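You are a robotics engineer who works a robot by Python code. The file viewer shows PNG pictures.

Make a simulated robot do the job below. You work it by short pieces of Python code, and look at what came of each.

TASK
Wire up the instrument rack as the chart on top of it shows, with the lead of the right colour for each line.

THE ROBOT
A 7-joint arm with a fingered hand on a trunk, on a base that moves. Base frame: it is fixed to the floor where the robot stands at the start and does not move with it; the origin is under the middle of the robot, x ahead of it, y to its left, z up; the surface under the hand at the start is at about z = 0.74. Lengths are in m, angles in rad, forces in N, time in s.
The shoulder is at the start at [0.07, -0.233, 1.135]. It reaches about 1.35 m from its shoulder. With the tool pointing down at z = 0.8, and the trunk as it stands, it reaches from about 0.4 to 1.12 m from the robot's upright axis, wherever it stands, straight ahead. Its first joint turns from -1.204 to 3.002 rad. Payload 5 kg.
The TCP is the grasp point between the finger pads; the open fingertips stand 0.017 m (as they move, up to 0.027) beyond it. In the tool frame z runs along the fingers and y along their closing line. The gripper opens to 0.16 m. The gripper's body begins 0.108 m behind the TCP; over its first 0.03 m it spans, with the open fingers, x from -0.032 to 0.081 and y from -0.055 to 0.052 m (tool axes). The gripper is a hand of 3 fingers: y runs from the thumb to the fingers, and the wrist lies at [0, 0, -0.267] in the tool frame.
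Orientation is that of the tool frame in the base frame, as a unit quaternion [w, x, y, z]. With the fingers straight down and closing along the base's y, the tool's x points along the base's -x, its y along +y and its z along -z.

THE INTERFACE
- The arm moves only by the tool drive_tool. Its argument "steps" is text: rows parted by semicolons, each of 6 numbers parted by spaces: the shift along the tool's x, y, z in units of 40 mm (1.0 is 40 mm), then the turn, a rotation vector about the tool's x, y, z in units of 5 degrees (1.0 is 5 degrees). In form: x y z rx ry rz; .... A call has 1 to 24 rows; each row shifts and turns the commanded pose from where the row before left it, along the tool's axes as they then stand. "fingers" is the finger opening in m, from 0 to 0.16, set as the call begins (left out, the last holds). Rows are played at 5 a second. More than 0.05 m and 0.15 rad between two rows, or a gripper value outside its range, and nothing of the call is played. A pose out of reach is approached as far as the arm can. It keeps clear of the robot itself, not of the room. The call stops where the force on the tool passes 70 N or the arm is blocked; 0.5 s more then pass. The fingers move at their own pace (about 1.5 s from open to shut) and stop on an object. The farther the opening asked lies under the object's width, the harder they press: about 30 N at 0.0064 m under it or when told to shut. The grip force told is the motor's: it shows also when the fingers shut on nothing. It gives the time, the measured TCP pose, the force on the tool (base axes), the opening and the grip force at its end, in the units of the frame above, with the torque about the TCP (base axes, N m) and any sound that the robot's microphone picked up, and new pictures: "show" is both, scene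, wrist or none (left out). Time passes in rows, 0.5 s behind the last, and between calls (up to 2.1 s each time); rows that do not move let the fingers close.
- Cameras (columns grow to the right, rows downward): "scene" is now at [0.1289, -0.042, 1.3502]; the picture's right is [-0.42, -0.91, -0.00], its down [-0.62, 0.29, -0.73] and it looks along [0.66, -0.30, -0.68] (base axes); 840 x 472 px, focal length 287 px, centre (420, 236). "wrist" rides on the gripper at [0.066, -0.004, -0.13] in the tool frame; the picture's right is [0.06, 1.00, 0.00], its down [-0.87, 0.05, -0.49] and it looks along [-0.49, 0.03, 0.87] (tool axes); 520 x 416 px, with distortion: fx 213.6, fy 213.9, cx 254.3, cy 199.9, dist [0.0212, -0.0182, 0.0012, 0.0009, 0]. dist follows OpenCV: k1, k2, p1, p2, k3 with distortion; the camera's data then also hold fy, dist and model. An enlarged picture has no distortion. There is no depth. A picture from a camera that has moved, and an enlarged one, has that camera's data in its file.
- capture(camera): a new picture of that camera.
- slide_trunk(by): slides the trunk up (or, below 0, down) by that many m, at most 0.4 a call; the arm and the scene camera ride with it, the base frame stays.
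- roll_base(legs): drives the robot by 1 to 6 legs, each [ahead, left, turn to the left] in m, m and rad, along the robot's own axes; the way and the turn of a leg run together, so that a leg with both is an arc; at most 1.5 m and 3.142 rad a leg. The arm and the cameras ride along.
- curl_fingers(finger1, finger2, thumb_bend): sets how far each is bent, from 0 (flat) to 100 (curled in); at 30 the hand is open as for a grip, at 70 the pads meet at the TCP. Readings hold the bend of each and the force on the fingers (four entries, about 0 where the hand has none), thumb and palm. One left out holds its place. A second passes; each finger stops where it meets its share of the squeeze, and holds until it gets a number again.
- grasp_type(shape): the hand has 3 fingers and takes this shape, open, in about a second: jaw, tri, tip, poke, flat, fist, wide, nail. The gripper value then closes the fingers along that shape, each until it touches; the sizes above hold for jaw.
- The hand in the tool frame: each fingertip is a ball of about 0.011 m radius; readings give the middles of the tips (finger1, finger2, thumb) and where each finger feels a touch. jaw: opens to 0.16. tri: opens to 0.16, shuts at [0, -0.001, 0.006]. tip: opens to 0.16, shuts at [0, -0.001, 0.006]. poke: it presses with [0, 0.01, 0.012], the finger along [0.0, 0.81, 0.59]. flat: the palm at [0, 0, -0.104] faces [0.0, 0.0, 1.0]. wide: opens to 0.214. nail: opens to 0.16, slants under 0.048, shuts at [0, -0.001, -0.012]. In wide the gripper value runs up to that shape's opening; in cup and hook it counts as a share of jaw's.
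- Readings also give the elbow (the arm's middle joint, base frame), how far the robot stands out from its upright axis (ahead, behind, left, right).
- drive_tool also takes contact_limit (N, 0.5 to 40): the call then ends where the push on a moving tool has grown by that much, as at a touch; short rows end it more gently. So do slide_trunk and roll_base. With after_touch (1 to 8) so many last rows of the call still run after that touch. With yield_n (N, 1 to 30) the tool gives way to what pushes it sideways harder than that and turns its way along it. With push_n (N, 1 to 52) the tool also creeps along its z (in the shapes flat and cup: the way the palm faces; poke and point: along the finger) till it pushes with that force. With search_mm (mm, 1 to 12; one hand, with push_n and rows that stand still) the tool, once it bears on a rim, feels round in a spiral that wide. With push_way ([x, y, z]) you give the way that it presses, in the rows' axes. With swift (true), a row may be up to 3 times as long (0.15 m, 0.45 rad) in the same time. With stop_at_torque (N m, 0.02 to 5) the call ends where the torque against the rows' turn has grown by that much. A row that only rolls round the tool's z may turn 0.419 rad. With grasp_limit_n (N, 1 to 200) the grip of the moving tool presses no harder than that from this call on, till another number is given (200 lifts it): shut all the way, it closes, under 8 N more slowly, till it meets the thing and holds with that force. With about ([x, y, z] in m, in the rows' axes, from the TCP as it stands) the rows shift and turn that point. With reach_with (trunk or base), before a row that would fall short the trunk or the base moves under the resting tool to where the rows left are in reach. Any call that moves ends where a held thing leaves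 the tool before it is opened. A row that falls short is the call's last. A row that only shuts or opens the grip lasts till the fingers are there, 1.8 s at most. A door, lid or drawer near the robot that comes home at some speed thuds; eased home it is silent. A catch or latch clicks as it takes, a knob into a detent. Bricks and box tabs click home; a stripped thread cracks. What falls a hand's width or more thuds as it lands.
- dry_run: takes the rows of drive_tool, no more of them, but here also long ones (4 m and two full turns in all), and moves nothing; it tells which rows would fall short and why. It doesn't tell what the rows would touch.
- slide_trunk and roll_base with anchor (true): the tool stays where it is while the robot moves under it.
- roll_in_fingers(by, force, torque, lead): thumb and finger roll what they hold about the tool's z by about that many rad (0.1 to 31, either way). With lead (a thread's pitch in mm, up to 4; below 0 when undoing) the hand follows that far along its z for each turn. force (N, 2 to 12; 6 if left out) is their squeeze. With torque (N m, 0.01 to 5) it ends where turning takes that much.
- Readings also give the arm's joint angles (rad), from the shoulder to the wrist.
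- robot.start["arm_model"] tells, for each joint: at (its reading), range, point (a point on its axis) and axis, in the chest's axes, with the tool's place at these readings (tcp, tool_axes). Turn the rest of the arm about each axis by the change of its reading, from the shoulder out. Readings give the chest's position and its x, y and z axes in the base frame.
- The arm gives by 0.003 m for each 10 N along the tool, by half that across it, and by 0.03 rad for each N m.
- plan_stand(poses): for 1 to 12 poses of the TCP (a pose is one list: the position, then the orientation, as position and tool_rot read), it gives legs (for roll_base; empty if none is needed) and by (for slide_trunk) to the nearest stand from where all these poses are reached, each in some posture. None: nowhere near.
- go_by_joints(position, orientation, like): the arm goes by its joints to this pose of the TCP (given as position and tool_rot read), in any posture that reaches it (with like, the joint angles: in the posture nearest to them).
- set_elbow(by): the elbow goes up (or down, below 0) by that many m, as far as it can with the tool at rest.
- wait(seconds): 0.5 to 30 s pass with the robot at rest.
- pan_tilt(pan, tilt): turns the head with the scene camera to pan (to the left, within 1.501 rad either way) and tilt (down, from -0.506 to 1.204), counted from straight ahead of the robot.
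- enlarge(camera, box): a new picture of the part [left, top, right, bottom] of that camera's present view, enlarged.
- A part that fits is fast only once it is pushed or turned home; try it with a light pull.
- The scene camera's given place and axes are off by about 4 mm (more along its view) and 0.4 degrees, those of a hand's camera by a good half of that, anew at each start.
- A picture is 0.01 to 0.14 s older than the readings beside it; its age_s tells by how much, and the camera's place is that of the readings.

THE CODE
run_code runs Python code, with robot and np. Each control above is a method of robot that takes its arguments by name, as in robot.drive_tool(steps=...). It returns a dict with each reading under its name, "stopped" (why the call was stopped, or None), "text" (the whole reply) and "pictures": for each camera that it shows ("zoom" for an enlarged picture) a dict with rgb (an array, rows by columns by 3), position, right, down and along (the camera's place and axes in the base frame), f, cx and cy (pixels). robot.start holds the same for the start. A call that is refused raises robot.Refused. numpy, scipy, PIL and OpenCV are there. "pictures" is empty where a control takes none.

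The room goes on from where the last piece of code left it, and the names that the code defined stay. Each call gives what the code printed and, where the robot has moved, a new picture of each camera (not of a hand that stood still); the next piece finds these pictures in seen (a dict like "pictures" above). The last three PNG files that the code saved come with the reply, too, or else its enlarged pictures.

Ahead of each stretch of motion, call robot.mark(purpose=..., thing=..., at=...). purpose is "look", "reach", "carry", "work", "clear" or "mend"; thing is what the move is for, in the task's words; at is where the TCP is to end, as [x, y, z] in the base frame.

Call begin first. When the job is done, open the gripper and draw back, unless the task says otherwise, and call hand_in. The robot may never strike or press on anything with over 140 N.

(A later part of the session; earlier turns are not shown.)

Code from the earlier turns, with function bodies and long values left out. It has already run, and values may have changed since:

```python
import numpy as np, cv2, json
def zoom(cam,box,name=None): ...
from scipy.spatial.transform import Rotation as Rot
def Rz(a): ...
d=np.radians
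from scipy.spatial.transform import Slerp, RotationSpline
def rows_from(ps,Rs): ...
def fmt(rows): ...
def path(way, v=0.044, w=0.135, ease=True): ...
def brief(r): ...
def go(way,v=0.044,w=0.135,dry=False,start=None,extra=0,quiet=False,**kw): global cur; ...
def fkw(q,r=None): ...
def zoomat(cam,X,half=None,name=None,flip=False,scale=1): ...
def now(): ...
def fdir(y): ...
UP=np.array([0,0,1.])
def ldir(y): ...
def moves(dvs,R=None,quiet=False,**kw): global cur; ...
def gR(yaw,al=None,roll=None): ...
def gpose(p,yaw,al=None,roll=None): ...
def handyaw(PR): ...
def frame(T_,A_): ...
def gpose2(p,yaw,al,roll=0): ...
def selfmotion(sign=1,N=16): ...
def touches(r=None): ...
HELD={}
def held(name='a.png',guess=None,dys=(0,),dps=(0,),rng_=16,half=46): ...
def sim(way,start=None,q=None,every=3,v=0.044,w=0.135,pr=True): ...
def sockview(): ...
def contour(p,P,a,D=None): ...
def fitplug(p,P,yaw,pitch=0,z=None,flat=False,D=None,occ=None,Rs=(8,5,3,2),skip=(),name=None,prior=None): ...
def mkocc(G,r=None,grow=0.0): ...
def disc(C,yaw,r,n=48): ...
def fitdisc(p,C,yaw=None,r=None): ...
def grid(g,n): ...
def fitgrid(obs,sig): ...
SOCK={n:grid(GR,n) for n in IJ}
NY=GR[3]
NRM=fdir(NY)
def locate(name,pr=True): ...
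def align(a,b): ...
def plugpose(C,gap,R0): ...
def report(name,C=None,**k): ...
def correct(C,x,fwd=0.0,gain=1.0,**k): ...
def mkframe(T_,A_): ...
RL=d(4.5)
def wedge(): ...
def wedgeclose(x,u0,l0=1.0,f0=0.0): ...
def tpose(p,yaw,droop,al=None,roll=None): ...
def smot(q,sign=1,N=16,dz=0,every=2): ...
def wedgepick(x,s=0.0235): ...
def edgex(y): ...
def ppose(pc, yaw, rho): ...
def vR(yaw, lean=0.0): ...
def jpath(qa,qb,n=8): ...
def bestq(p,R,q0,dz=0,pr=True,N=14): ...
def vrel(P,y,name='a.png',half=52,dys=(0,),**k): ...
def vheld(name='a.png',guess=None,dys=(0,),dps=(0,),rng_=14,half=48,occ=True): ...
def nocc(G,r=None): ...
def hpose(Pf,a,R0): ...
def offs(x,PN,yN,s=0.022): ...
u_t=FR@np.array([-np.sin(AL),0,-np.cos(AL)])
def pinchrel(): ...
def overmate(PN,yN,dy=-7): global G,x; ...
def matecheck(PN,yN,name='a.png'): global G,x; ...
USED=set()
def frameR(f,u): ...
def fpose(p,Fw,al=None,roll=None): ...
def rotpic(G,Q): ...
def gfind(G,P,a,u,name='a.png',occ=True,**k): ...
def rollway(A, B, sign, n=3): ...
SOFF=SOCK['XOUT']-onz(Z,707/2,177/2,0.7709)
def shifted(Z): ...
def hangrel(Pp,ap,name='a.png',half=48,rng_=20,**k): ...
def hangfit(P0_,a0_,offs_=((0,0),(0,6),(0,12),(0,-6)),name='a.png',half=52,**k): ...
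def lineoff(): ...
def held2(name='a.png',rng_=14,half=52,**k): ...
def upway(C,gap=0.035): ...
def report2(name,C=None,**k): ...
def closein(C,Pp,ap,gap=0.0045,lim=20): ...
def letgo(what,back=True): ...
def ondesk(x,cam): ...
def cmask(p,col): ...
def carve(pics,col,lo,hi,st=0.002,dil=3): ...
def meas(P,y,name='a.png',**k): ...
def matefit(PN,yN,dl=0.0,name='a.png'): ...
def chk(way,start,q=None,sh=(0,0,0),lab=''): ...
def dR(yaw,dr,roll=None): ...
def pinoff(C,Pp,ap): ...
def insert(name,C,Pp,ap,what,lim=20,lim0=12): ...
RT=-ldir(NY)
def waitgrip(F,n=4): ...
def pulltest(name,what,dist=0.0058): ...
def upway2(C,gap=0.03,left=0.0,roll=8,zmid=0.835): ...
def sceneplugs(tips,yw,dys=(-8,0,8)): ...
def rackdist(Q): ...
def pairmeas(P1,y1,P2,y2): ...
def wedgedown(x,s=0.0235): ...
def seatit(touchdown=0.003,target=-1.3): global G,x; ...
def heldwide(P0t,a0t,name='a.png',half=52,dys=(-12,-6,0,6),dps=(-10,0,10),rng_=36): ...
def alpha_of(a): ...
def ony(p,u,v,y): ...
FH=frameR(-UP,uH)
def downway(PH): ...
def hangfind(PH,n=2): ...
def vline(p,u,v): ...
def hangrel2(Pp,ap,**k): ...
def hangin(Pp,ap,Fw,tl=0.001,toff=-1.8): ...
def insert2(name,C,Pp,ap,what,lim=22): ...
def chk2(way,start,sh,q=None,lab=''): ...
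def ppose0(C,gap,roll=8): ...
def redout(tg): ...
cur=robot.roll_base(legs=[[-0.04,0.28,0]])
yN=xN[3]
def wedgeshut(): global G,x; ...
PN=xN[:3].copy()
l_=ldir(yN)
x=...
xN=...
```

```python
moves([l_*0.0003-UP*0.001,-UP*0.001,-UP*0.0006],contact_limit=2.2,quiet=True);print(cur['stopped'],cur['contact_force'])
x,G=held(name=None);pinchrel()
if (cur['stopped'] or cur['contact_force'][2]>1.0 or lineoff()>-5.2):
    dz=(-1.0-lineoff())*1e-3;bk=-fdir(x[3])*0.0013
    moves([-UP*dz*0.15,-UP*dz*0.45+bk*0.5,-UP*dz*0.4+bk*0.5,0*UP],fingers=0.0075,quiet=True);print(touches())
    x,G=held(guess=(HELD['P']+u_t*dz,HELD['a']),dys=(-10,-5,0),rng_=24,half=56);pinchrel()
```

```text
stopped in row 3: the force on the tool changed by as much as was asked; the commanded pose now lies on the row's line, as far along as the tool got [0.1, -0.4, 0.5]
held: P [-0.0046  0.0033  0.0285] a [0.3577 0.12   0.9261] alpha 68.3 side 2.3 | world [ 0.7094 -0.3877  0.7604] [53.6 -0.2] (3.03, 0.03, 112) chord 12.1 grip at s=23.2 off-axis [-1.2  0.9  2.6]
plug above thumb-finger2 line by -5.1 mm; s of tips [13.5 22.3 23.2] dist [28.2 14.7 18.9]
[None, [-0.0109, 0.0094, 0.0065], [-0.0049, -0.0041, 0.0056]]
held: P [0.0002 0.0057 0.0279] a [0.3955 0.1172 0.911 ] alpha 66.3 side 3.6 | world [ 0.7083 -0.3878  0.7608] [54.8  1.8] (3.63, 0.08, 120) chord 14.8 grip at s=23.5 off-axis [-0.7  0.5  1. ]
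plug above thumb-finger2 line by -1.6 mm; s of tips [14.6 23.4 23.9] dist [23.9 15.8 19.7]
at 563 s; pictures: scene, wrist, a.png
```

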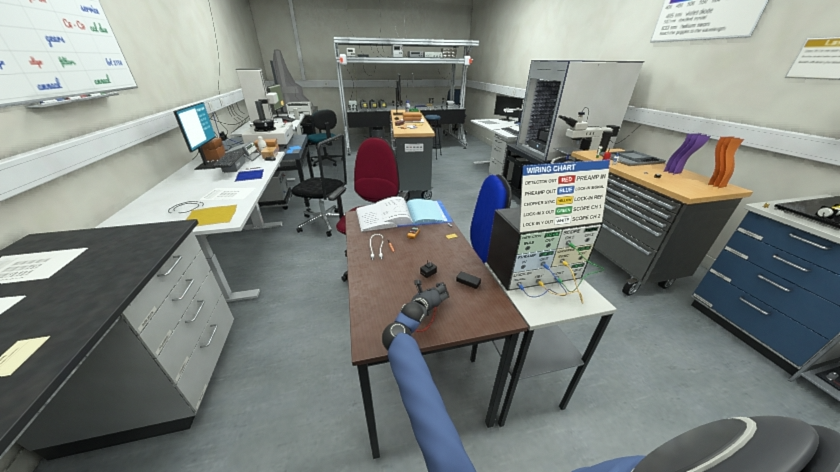

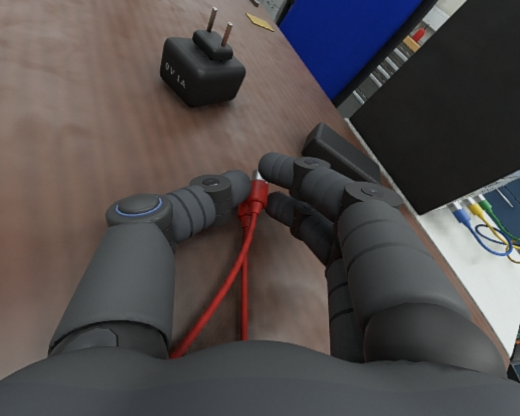

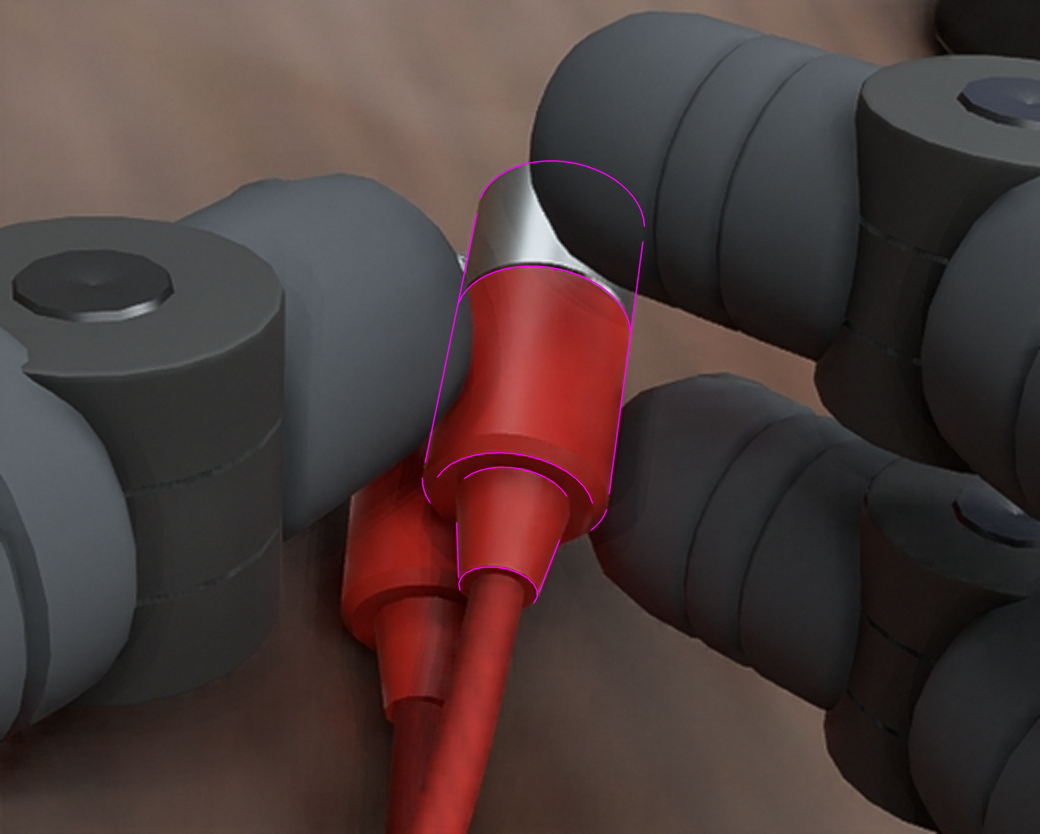

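```python
moves([0*UP,0*UP],fingers=0,grasp_limit_n=6,quiet=True)
robot.mark(purpose='carry',thing='red lead to PREAMP IN',at=list(SOCK['PREIN']-NRM*0.06))
moves([UP*0.002,UP*0.006,UP*0.012],fingers=0,grasp_limit_n=16)
Pp,ap=held2()
def shaped(way,start,v=0.044,w=0.135,lag=3.4):
    ps,Rs=path([start]+list(way),v,w);n=len(ps);t=np.arange(0,n+int(np.ceil(lag)))
    f=lambda tt:np.stack([np.interp(tt,np.arange(n),ps[:,k]) for k in range(3)],1)
    P=(f(t)+f(t-lag))/2;R=Slerp(np.arange(n),Rot.from_matrix(Rs))(np.clip(t-lag/2,0,n-1)).as_matrix();R[0]=Rs[0];R[-1]=Rs[-1]
    return P,R
def gos(way,start,dry=False,quiet=False,v=0.044,**kw):
    global cur
    P,R=shaped(way,start,v);rows=rows_from(P,R);assert len(rows)<=24,len(rows)
    if dry:print(len(rows),robot.dry_run(steps=fmt(rows))['text']);return
    cur=robot.drive_tool(steps=fmt(rows),**kw)
    if not quiet:brief(cur)
PR=now();tg=plugpose(SOCK['PREIN'],0.03,gR(NY,roll=RL+d(8)))
wA=[(np.array([0.695,-0.405,0.95]),dR(60,-5)),(np.array([0.705,-0.40,1.12]),dR(72,-12)),(np.array([0.72,-0.41,1.235]),dR(80,-15))]
wB=[(np.array([0.88,-0.59,1.24]),dR(86,-15)),(np.array([1.0,-0.68,1.20]),dR(88,-15)),(np.array([1.025,-0.68,0.97]),dR(NY*180/np.pi,-3,roll=RL+d(5)))]
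wC=[(tg[0]-NRM*0.09+UP*0.02,tg[1]),tg]
Q=chk2(wA+wB+wC,PR,(0,0,0));print(rackdist(Q),len(shaped(wB,wA[-1])[0]));go(wA+wB+wC,start=PR,dry=True)
```

```text
t 565.3 stop None p [ 0.6858 -0.4064  0.7891] F [-0.3, 0.0, 0.4] T [-0.04, -0.01, 0.0] w 0.0026 ff 15.7
  q [0.278, -0.03, 0.038, 1.557, 0.916, -0.524, 0.86] tips [[0.0152, 0.001, 0.0026], [-0.0153, 0.0165, 0.0064], [0.0004, -0.0117, 0.0037]] bend [73.0, 67.0, 69.0] fforce [0.0, 11.6, 0.0, 0.1, 13.5, 0.0]
   ['touch: [-, [-0.0118, 0.0087, 0.0056], [-0.0017, -0.003, 0.0041]]', "joints allow a turn about the tool's z of: [0.524, -6.283]"]
held P [-0.1  6.4 27.6] alpha 66.3 side 3.7 (2.5, 0.01, 75) chord 15.5, its middle over the axis 2.2
plug above thumb-finger2 line by -1.4 mm; s of tips [17.3 24.2 23.7] dist [24.3 14.1 18.4]
 short 0.000 elbow r 0.34 margins [1.26 0.38 1.3  0.26 0.   0.89 0.73] end [ 0.27  0.21  1.09  1.66 -1.07 -0.77  1.57]
(np.float64(0.299), np.float64(0.891)) 21
31 rows: every row is in reach
fingertips at the last pose, as now bent (base frame): [[1.02, -0.518, 0.883], [1.042, -0.527, 0.859], [1.012, -0.525, 0.866]]
at 565 s; pictures: scene, wrist, a.png
```

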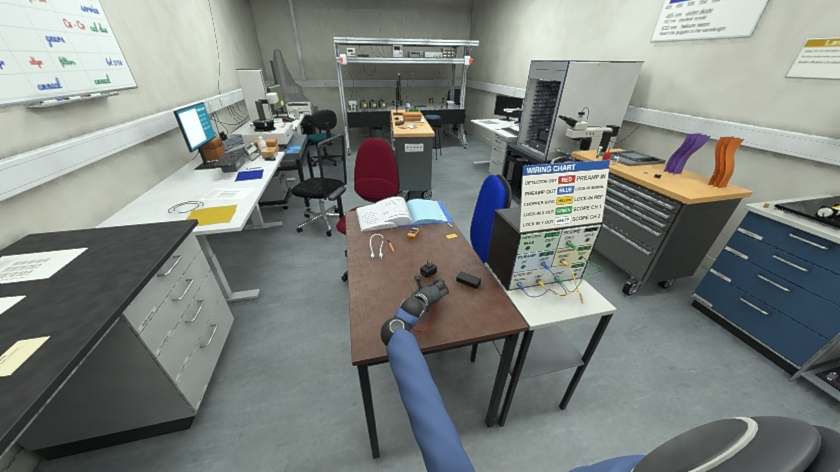

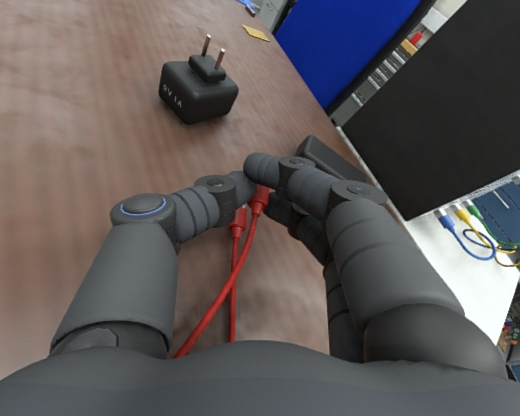

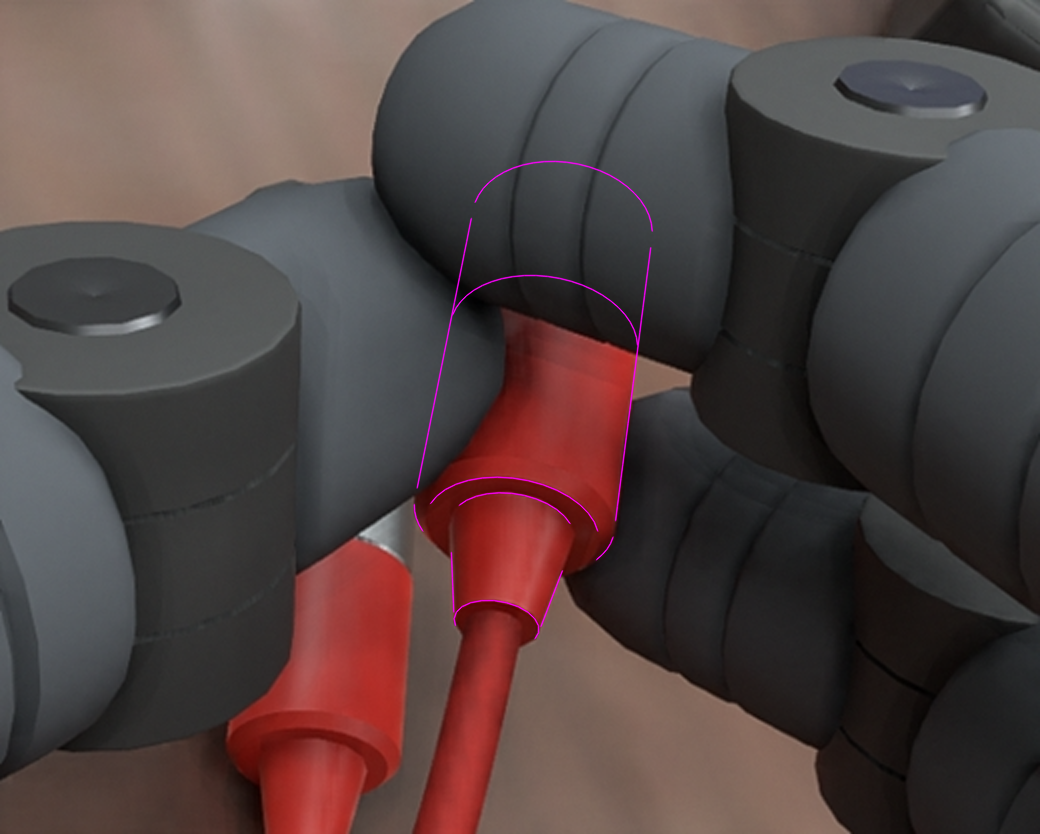

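```python
go(wA,start=now(),v=0.038,quiet=True);print(cur['stopped'],touches(),cur['finger_force'],cur['position'])
if not cur['stopped'] and touches()[1]:
    gos(wB,wA[-1],v=0.042,quiet=True);print(cur['stopped'],touches(),cur['position'])
    if not cur['stopped']:
        go(wC,start=wB[-1],v=0.028,extra=1)
        C,Pp,ap=report2('PREIN',rng_=24)
Z=zoom('scene',[470,220,630,420],'b.png')
```

```text
None [None, [-0.0123, 0.0091, 0.0059], [-0.0019, -0.0031, 0.0034]] 16.3 [0.7246, -0.4105, 1.2354]
None [None, [-0.0121, 0.0082, 0.006], [-0.0017, -0.0032, 0.0037]] [1.0257, -0.6807, 0.9688]
t 575.2 stop None p [ 1.0221 -0.5241  0.8681] F [0.6, -0.4, -0.4] T [0.01, -0.01, 0.0] w 0.0023 ff 15.9
  q [0.072, 0.361, 0.857, 1.693, -0.883, -0.628, 1.765] tips [[0.0152, 0.001, 0.0026], [-0.0146, 0.0153, 0.0058], [0.0006, -0.012, 0.0041]] bend [74.0, 68.0, 69.0] fforce [0.0, 11.6, 0.0, 0.0, 13.2, 0.0]
   ['touch: [-, [-0.012, 0.0083, 0.0057], [-0.0016, -0.004, 0.0042]]', "joints allow a turn about the tool's z of: [5.585, -6.283]"]
  err [ 0.0014  0.0031 -0.0025] [-0.27  0.05 -0.29]
sockets seen ['BIAS', 'DETOUT', 'EXT'] shift mm [-0.3 -0.5  0.5] worst 0.9
held P [ 0.2  6.6 27.7] alpha 64.6 side 1.1 (2.41, 0.19, 70) chord 16.2, its middle over the axis 2.3
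plug above thumb-finger2 line by -1.9 mm; s of tips [17.6 24.2 24.3] dist [24.  13.8 17.7]
pin tip rel socket: in -17.8 left -0.8 up -2.0 mm; yaw err -3.1 pitch 0.9
at 579 s; pictures: scene, wrist, a.png, b.png
```

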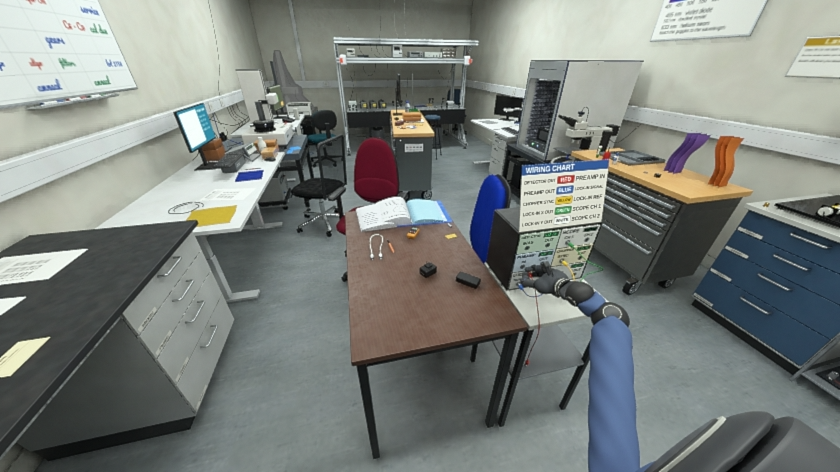

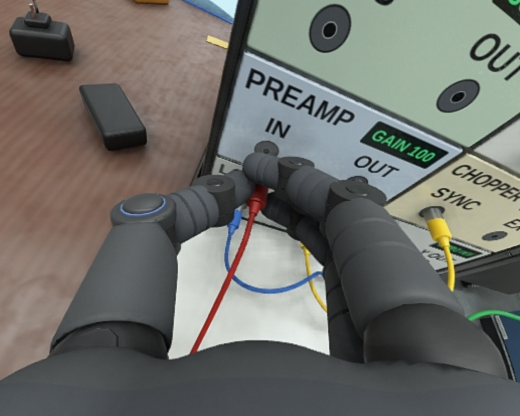

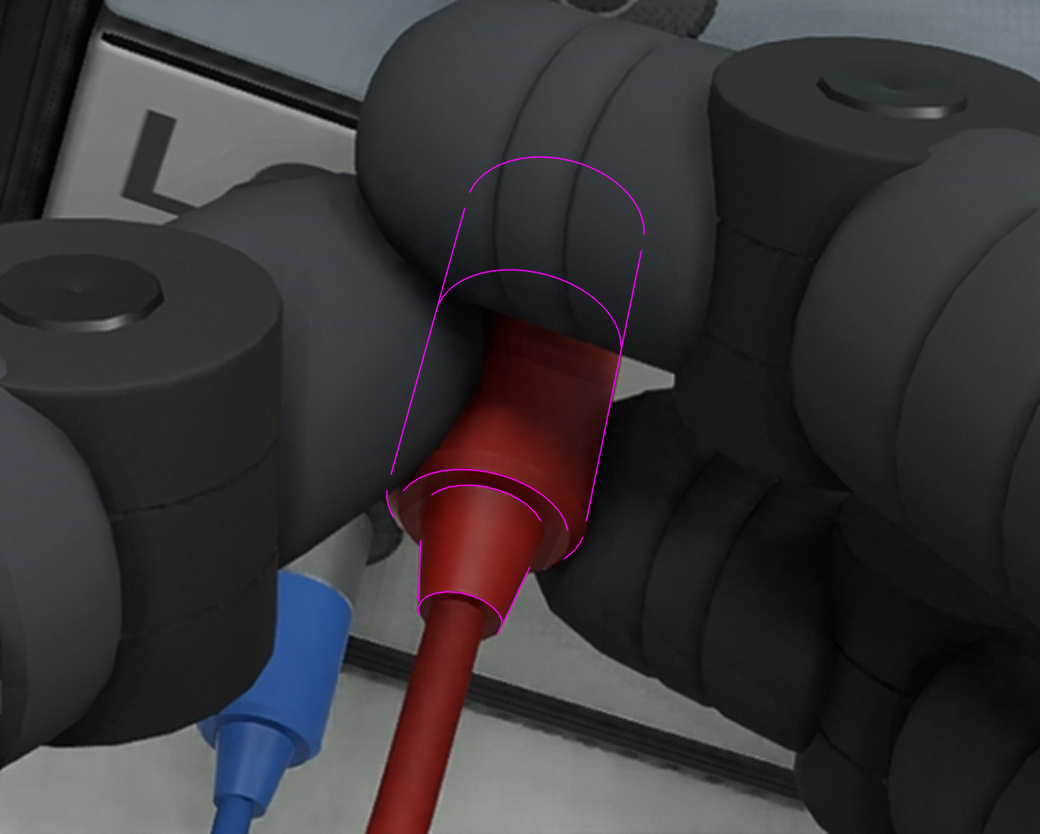

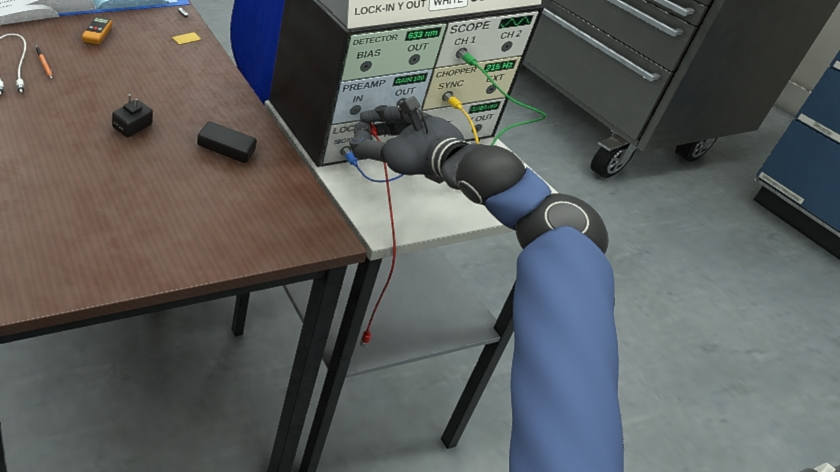

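```python
C,Pp,ap=insert2('PREIN',C,Pp,ap,'the red plug in PREAMP IN')
```

```text
sockets seen ['BIAS', 'DETOUT', 'EXT'] shift mm [-0.3 -0.3 -0.6] worst 0.8
held P [-0.3  7.1 28.2] alpha 64.3 side -0.4 (2.38, 0.18, 60) chord 15.3, its middle over the axis 2.4
plug above thumb-finger2 line by -1.6 mm; s of tips [18.8 24.4 25.1] dist [25.  12.6 17.8]
pin tip rel socket: in -7.1 left -1.5 up -0.3 mm; yaw err -1.6 pitch -0.2
grip 21.8
sockets seen ['BIAS', 'DETOUT', 'EXT'] shift mm [ 0.7 -1.1  0.9] worst 0.8
held P [-0.1  7.3 28.1] alpha 64.1 side -0.6 (2.44, 0.02, 60) chord 15.9, its middle over the axis 2.3
plug above thumb-finger2 line by -1.5 mm; s of tips [18.7 24.3 25.1] dist [24.9 12.6 17.8]
pin tip rel socket: in -2.6 left -0.9 up 0.7 mm; yaw err -1.7 pitch -0.0
t 587.8 stop stopped in row 15: the force on the tool changed by as much as was asked; the commanded pose now lies on the row's line, as far along as the tool got p [ 1.0233 -0.5001  0.8719] F [1.6, -5.5, -1.3] T [-0.02, 0.02, -0.06] w 0.0011 ff 22.0
  q [0.11, 0.414, 0.826, 1.63, -0.927, -0.627, 1.778] tips [[0.0156, -0.0016, 0.0028], [-0.0151, 0.0132, 0.0049], [0.0006, -0.012, 0.0041]] bend [74.0, 69.0, 70.0] fforce [0.1, 18.4, 0.0, 0.0, 19.6, 0.1]
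   ['touch: [-, [-0.0117, 0.0067, 0.0043], [-0.0018, -0.0049, 0.0044]]', "joints allow a turn about the tool's z of: [5.585, -5.76]", "stopped in row 15: the force on the tool changed by as much as was asked; the commanded pose now lies on the row's line, as far along as the tool got"]
sockets seen ['BIAS', 'DETOUT'] shift mm [-0.   0.3 -0.2] worst 0.3
held P [-1.   6.7 26.9] alpha 64.9 side -1.9 (2.53, 0.09, 62) chord 15.3, its middle over the axis 2.4
plug above thumb-finger2 line by -1.7 mm; s of tips [17.5 23.7 24. ] dist [24.9 12.7 17.2]
pin tip rel socket: in 5.7 left 0.3 up -0.6 mm; yaw err -3.2 pitch -1.7
at 588 s; pictures: scene, wrist, a.png
```

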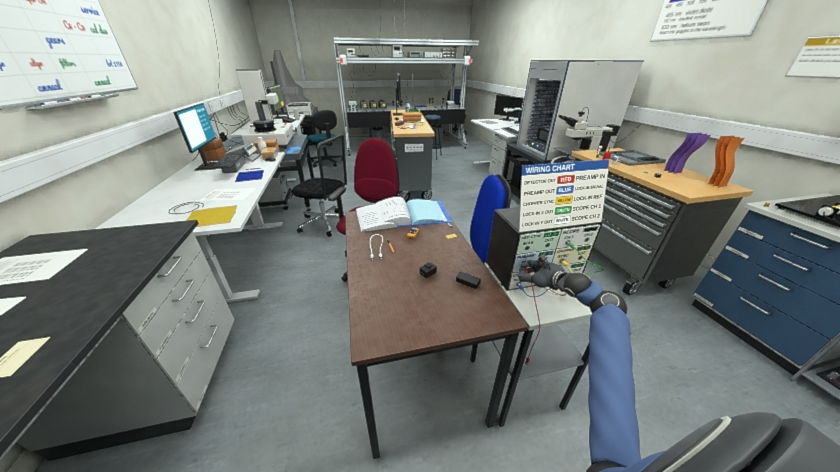

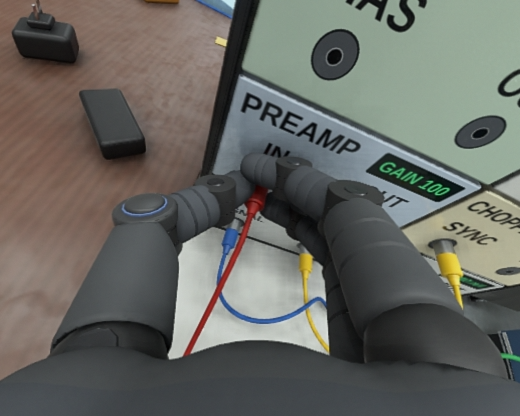

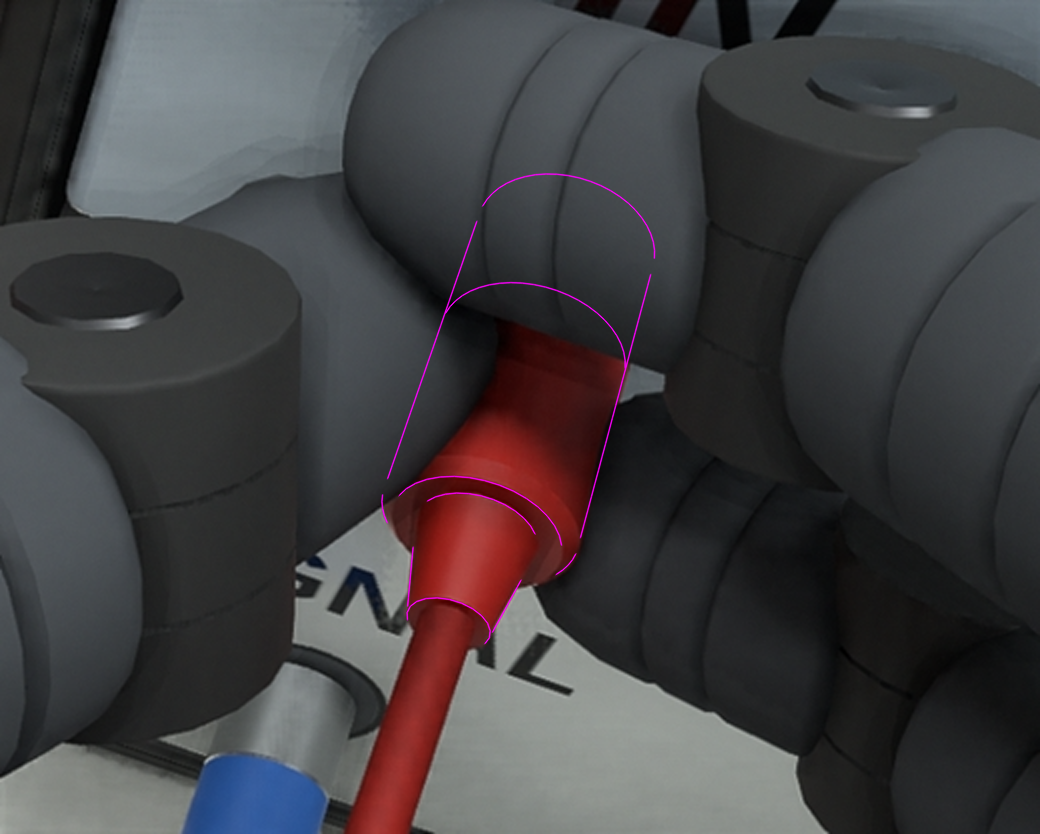

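```python
moves([RT*0.0009-UP*0.0005,RT*0.0008-UP*0.0004+NRM*0.0005]+[NRM*0.001]*6,contact_limit=14)
C,Pp,ap=report2('PREIN')
```

```text
t 589.8 stop None p [ 1.0247 -0.4963  0.8706] F [-2.2, -10.3, 0.1] T [-0.03, -0.04, 0.01] w 0.0014 ff 22.0
  q [0.117, 0.414, 0.824, 1.611, -0.922, -0.611, 1.77] tips [[0.0156, -0.0016, 0.0028], [-0.0151, 0.0132, 0.0049], [0.0006, -0.012, 0.0041]] bend [74.0, 69.0, 70.0] fforce [0.0, 18.2, 0.0, 0.1, 22.6, 0.0]
   ['touch: [-, [-0.0121, 0.0066, 0.0042], [-0.002, -0.0037, 0.0045]]', "joints allow a turn about the tool's z of: [5.585, -5.76]", 'heard: snap']
sockets seen ['BIAS', 'DETOUT'] shift mm [-0.1 -0.6  0.4] worst 0.4
held P [-0.5  5.9 26.3] alpha 64.2 side 0.8 (2.57, 0.04, 66) chord 14.4, its middle over the axis 2.4
plug above thumb-finger2 line by -1.7 mm; s of tips [16.  23.8 22.7] dist [24.7 12.6 17.3]
pin tip rel socket: in 9.7 left 0.2 up -0.6 mm; yaw err -0.6 pitch 0.1
at 590 s; pictures: scene, wrist, a.png
```

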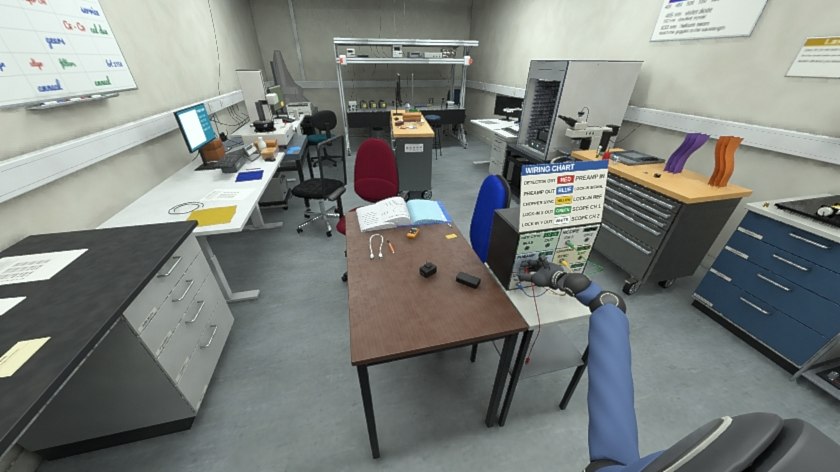

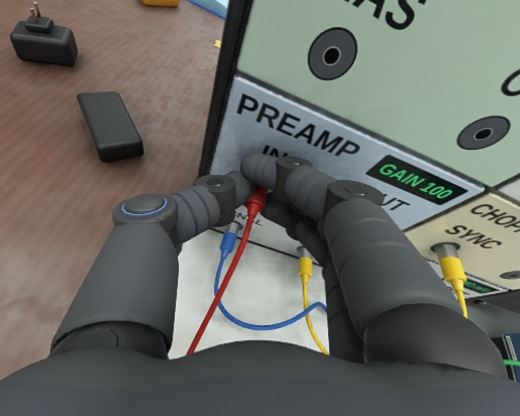

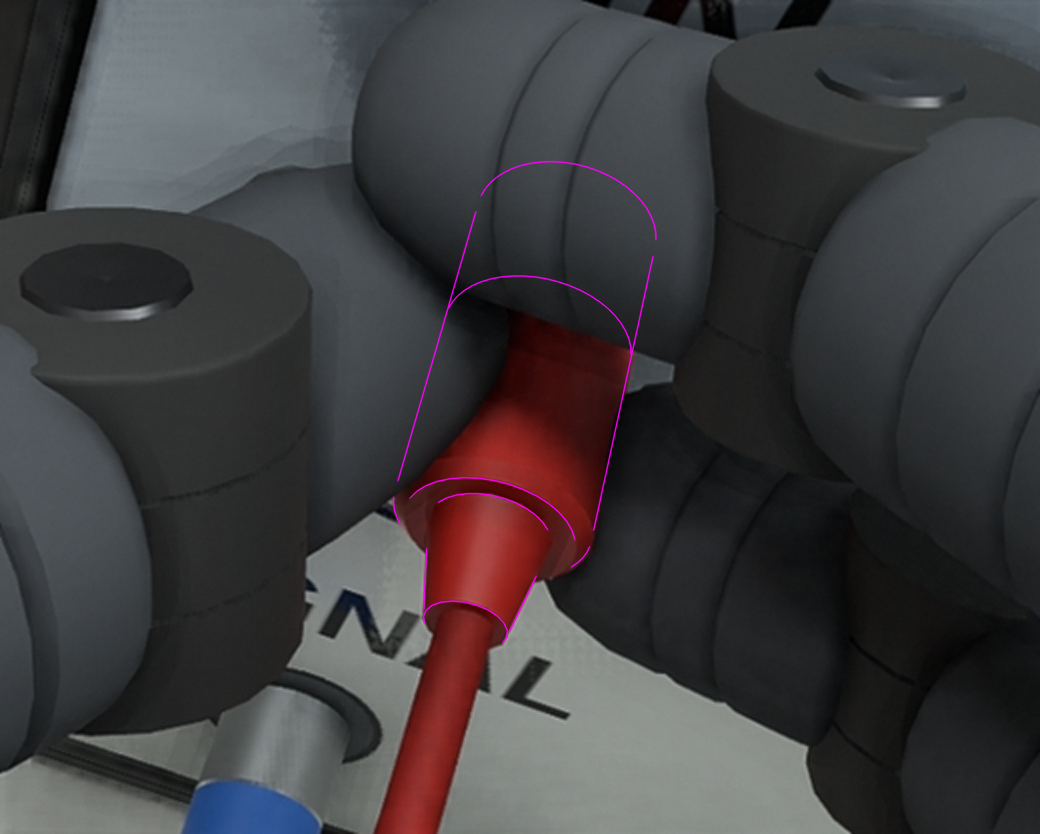

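```python
C,Pp,ap=pulltest('PREIN','the red plug in PREAMP IN',0.0078)
USED.add('PREIN')
Zh=zoom('scene',[498,330,558,385],'b.png')
m=cmask(Zh,'red');vv,uu=np.nonzero(m);print(uu.min(),uu.max(),vv.min(),vv.max())
```

```text
t 591.0 stop None p [ 1.0234 -0.4957  0.8712] F [3.2, 4.4, -2.6] T [0.02, -0.01, -0.03] w 0.0007 ff 22.1
  q [0.113, 0.412, 0.829, 1.621, -0.923, -0.609, 1.772] tips [[0.0156, -0.0016, 0.0028], [-0.0145, 0.0136, 0.0059], [-0.0003, -0.0109, 0.0043]] bend [74.0, 69.0, 70.0] fforce [0.0, 15.7, 0.0, 0.1, 17.6, 0.0]
   ['mean force: [1.81, 4.05, -1.93]', 'touch: [-, [-0.0119, 0.0085, 0.0057], [-0.0018, -0.0036, 0.0048]]', "joints allow a turn about the tool's z of: [5.585, -5.76]"]
sockets seen ['BIAS', 'DETOUT'] shift mm [-0.3  0.3 -0.5] worst 0.3
held P [-0.7  6.3 27.8] alpha 65.7 side 0.7 (2.45, 0.08, 55) chord 15.8, its middle over the axis 2.6
plug above thumb-finger2 line by -1.7 mm; s of tips [17.9 23.9 24.1] dist [25.1 12.3 16.3]
pin tip rel socket: in 9.5 left 0.4 up -0.7 mm; yaw err -0.3 pitch -1.1
412 522 0 281
at 591 s; pictures: scene, wrist, a.png, b.png
```

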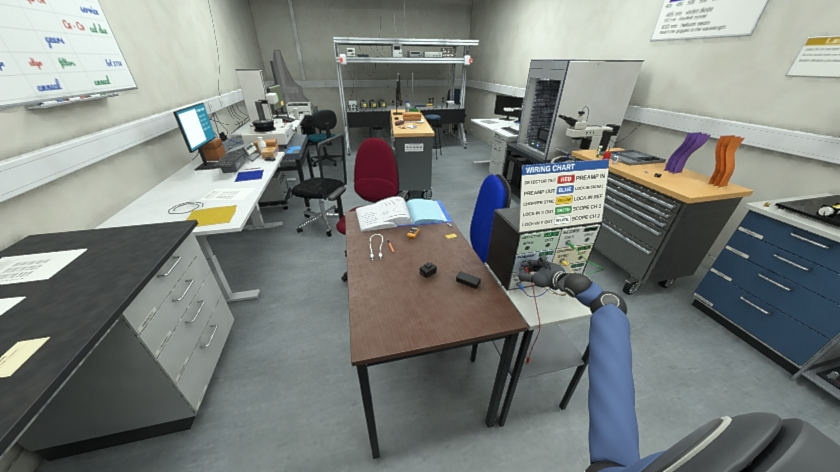

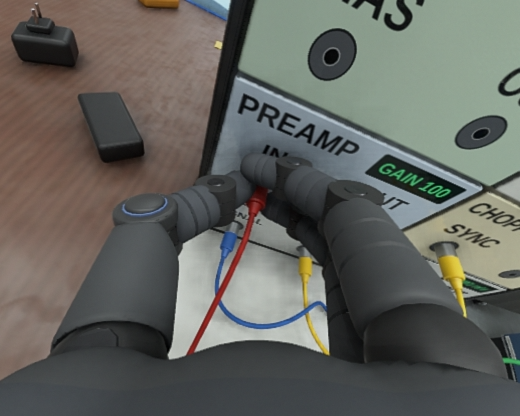

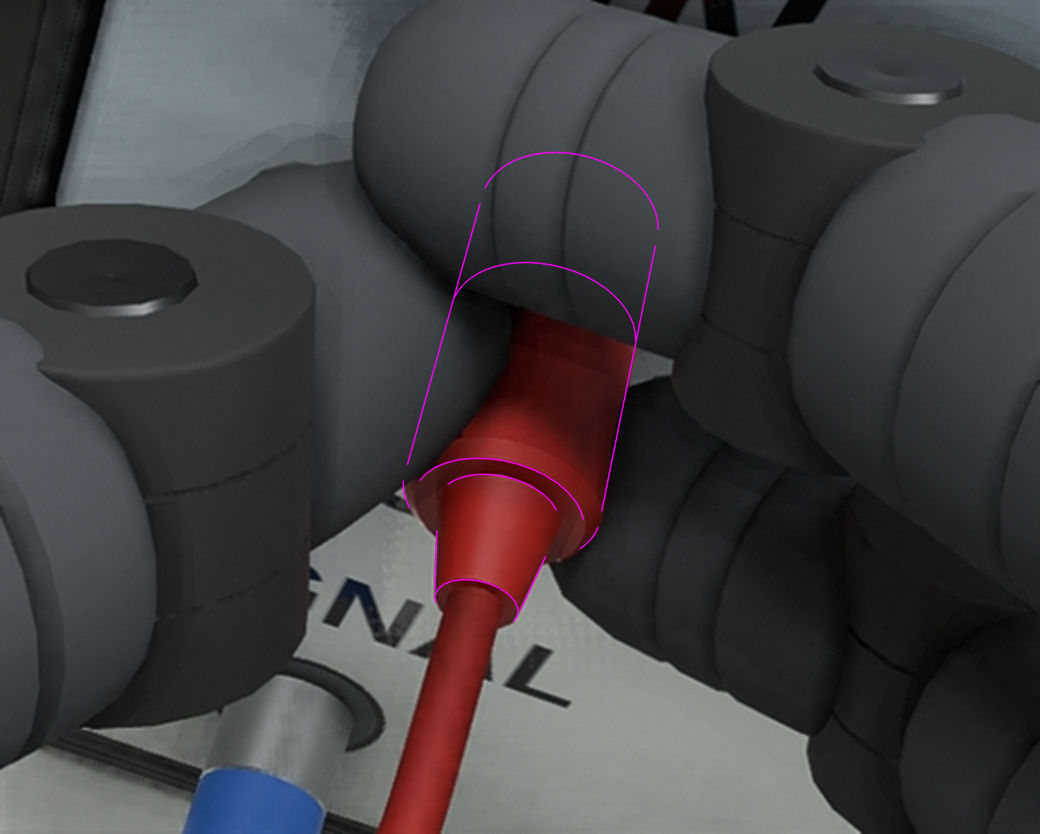

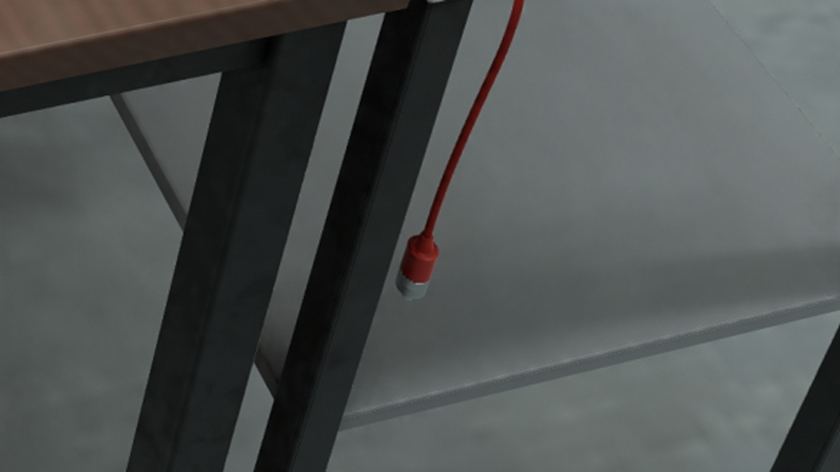

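```python
H=shifted(Zh)
for y in (-0.68,-0.672,-0.664):print('tail',ony(H,427,234,y),'leg edge',ony(H,405,225,-0.659))
T=ony(H,427,234,-0.670);PH=T-UP*0.038;print(PH)
PR,way,ang=downway(PH);print(np.degrees(ang))
Q=chk2(way+[fpose(PH+FH@[-0.0245,0.001,0.001],FH)],PR,(0,0,0));print(fkw(Q[-1])[2][[3,4,5]]);go(way,start=PR,dry=True)
```

```text
tail [ 0.9777 -0.68    0.5834] leg edge [ 0.9862 -0.659   0.5583]
tail [ 0.9866 -0.672   0.569 ] leg edge [ 0.9862 -0.659   0.5583]
tail [ 0.9954 -0.664   0.5545] leg edge [ 0.9862 -0.659   0.5583]
[ 0.9888 -0.67    0.5274]
-206.57791182489586
 short 0.000 elbow r 0.50 margins [0.64 0.82 1.6  0.59 0.18 1.38 1.02] end [-0.14  0.9   0.11  1.3  -1.   -0.36 -1.26]
[[ 0.9933 -1.2095  0.9899]
 [ 1.0762 -0.8074  0.8766]
 [ 1.034  -0.7657  0.8035]]
31 rows: every row is in reach
fingertips at the last pose, as now bent (base frame): [[1.027, -0.73, 0.594], [0.995, -0.721, 0.598], [1.023, -0.713, 0.599]]
at 591 s; pictures: scene, wrist
```

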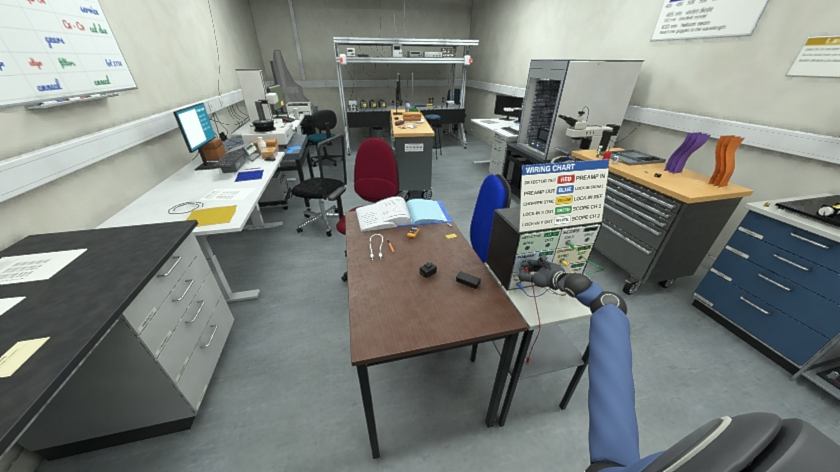

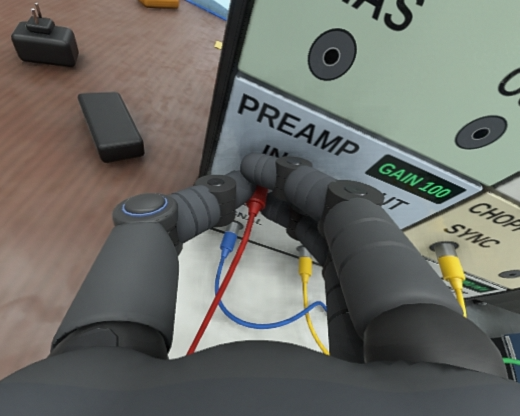

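```python
Zs=shifted(zoomat('scene',PH-SOFF+UP*0.02,half=12))
for y in (-0.67,-0.655,-0.645):
    T=ony(H,427,234,y);Pp,ap,q=gfind(Zs,T-UP*0.038,-UP,-NRM,occ=False,rng_=30,name='b.png');print(Pp,ap,q)
Z=zoom('scene',[505,275,575,345],'a.png')
```

```text
[ 1.0232 -0.6386  0.4681] [-0.0387 -0.0227 -0.999 ] (3.52, 0.13, 159)
[ 1.0233 -0.6385  0.4679] [-0.0388 -0.0226 -0.999 ] (3.52, 0.12, 159)
[ 1.0232 -0.6386  0.4681] [-0.0387 -0.0223 -0.999 ] (3.52, 0.14, 159)
at 591 s; pictures: b.png, a.png
```

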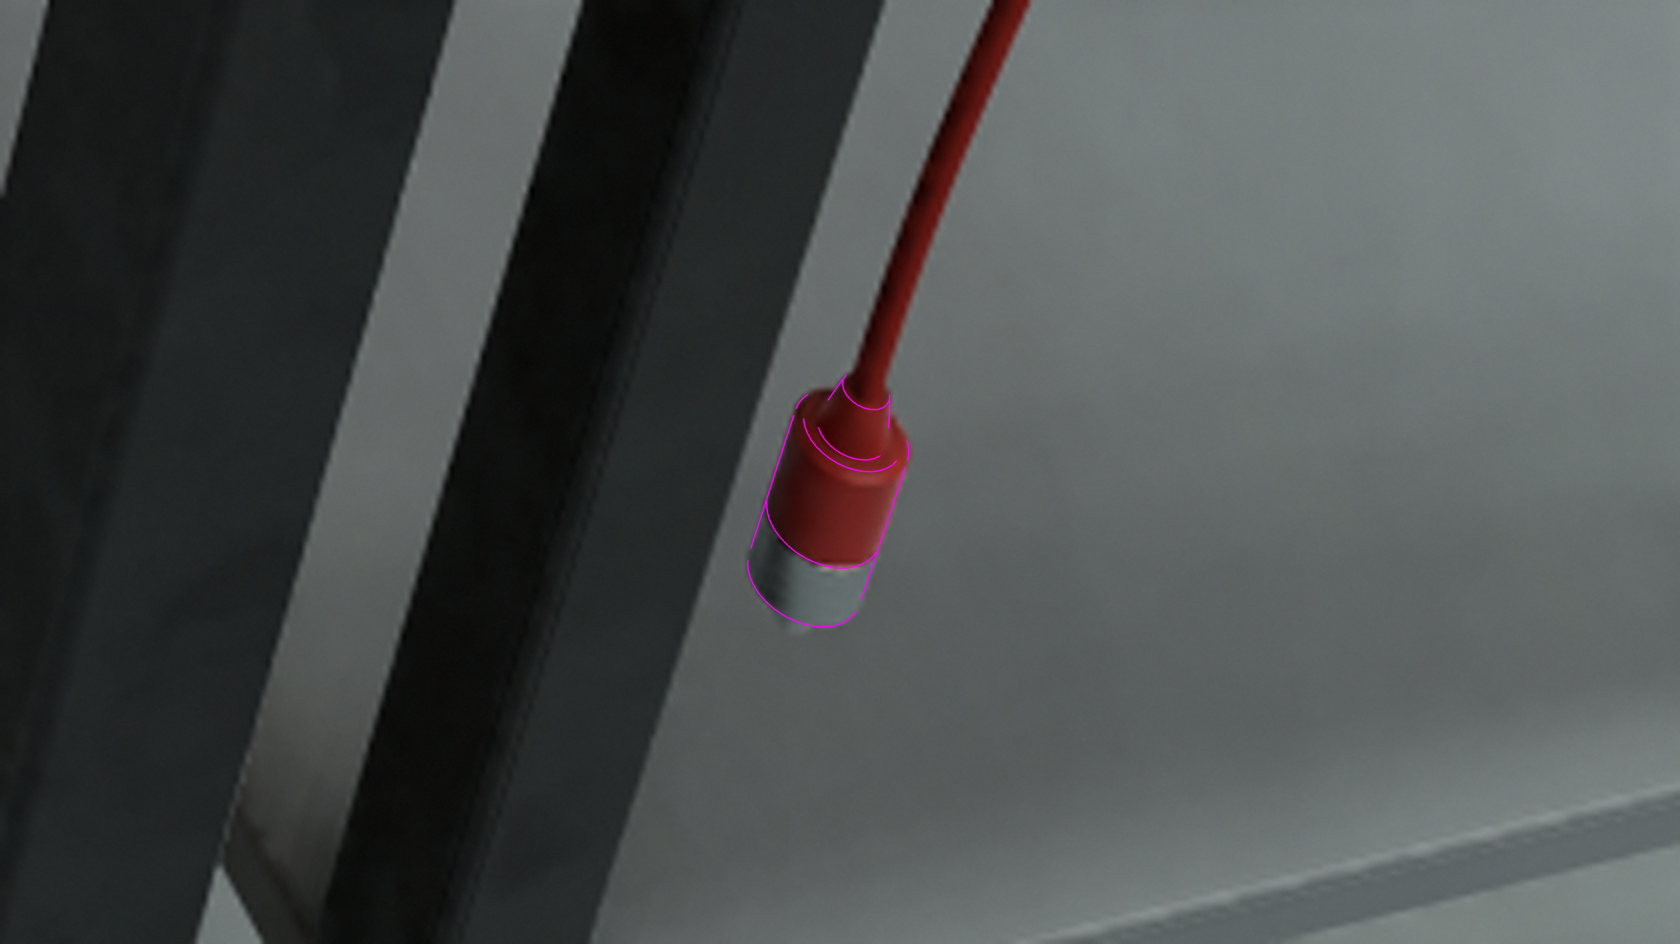

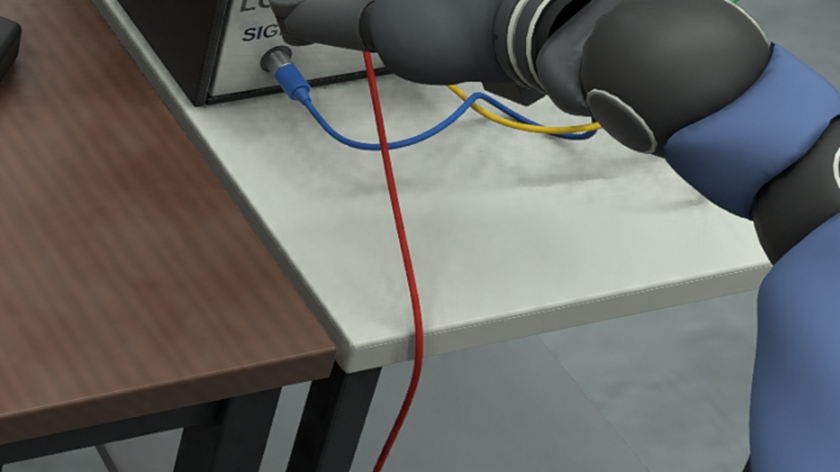

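```python
uH=Rz(d(40))@(-NRM);FH=frameR(-UP,uH);PH=np.array([1.004,-0.660,0.505])
PR,way,ang=downway(PH);Q=chk2(way,PR,(0,0,0));print(fkw(Q[-1])[2][[3,4,5]],way[-1][0]);go(way,start=PR,dry=True)
```

```text
short 0.000 elbow r 0.50 margins [0.64 0.82 1.59 0.63 0.16 1.38 1.02] end [-0.15  1.    0.09  1.22 -1.08 -0.18 -1.5 ]
[[ 1.024  -1.2014  1.0339]
 [ 1.1339 -0.8099  0.9076]
 [ 1.0982 -0.7776  0.8266]] [ 1.0391 -0.7018  0.5777]
33 rows: every row is in reach
fingertips at the last pose, as now bent (base frame): [[1.056, -0.709, 0.572], [1.022, -0.709, 0.576], [1.047, -0.694, 0.577]]
at 591 s; pictures: scene, wrist
```

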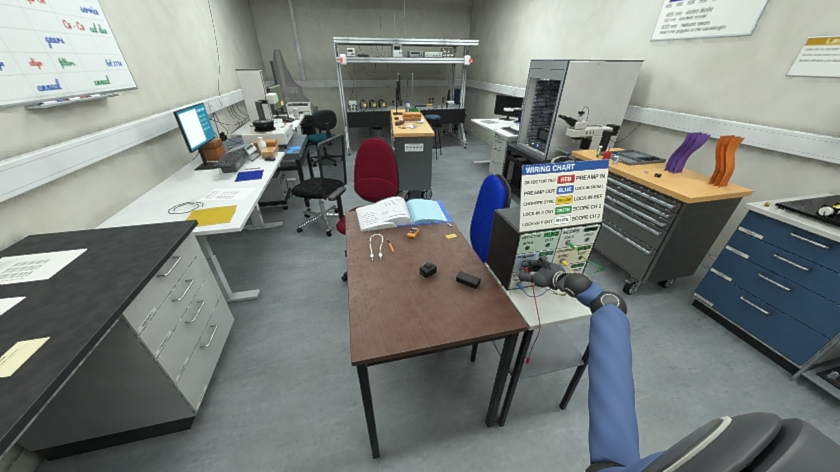

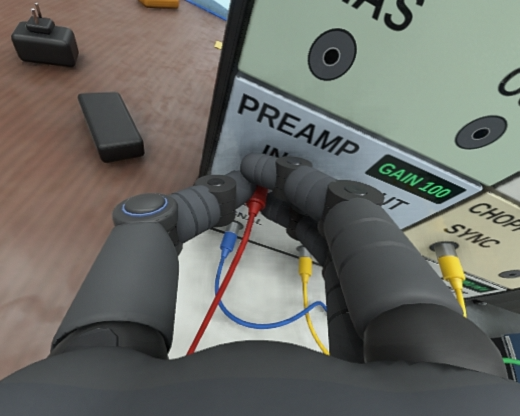

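```python
letgo('red plug in PREAMP IN',back=False)
PR,way,ang=downway(PH)
robot.mark(purpose='reach',thing='red lead, second plug',at=list(way[-1][0]))
go(way,start=PR,fingers=0.02,extra=1)
G=zoomat('wrist',PH+UP*0.02,half=70,name='a.png');Zh2=zoom('scene',[498,330,558,385],'b.png')
```

```text
t 600.0 stop None p [ 1.0393 -0.7001  0.5778] F [0.1, 0.2, -0.6] T [-0.01, 0.0, 0.0] w 0.0205 ff 0.0
  q [-0.161, 1.126, -0.112, 1.279, -0.934, -0.056, -1.36] tips [[0.0154, 0.0196, 0.006], [-0.0148, 0.0208, 0.0056], [0.0002, -0.0224, 0.0045]] bend [65.0, 65.0, 65.0] fforce [0.0, 0.0, 0.0, 0.1, 0.0, 0.1]
   ["joints allow a turn about the tool's z of: [4.712, -1.92]"]
  err [0.0002 0.0017 0.0001] [ 0.09 -0.17  0.21]
at 600 s; pictures: scene, wrist, a.png, b.png
```

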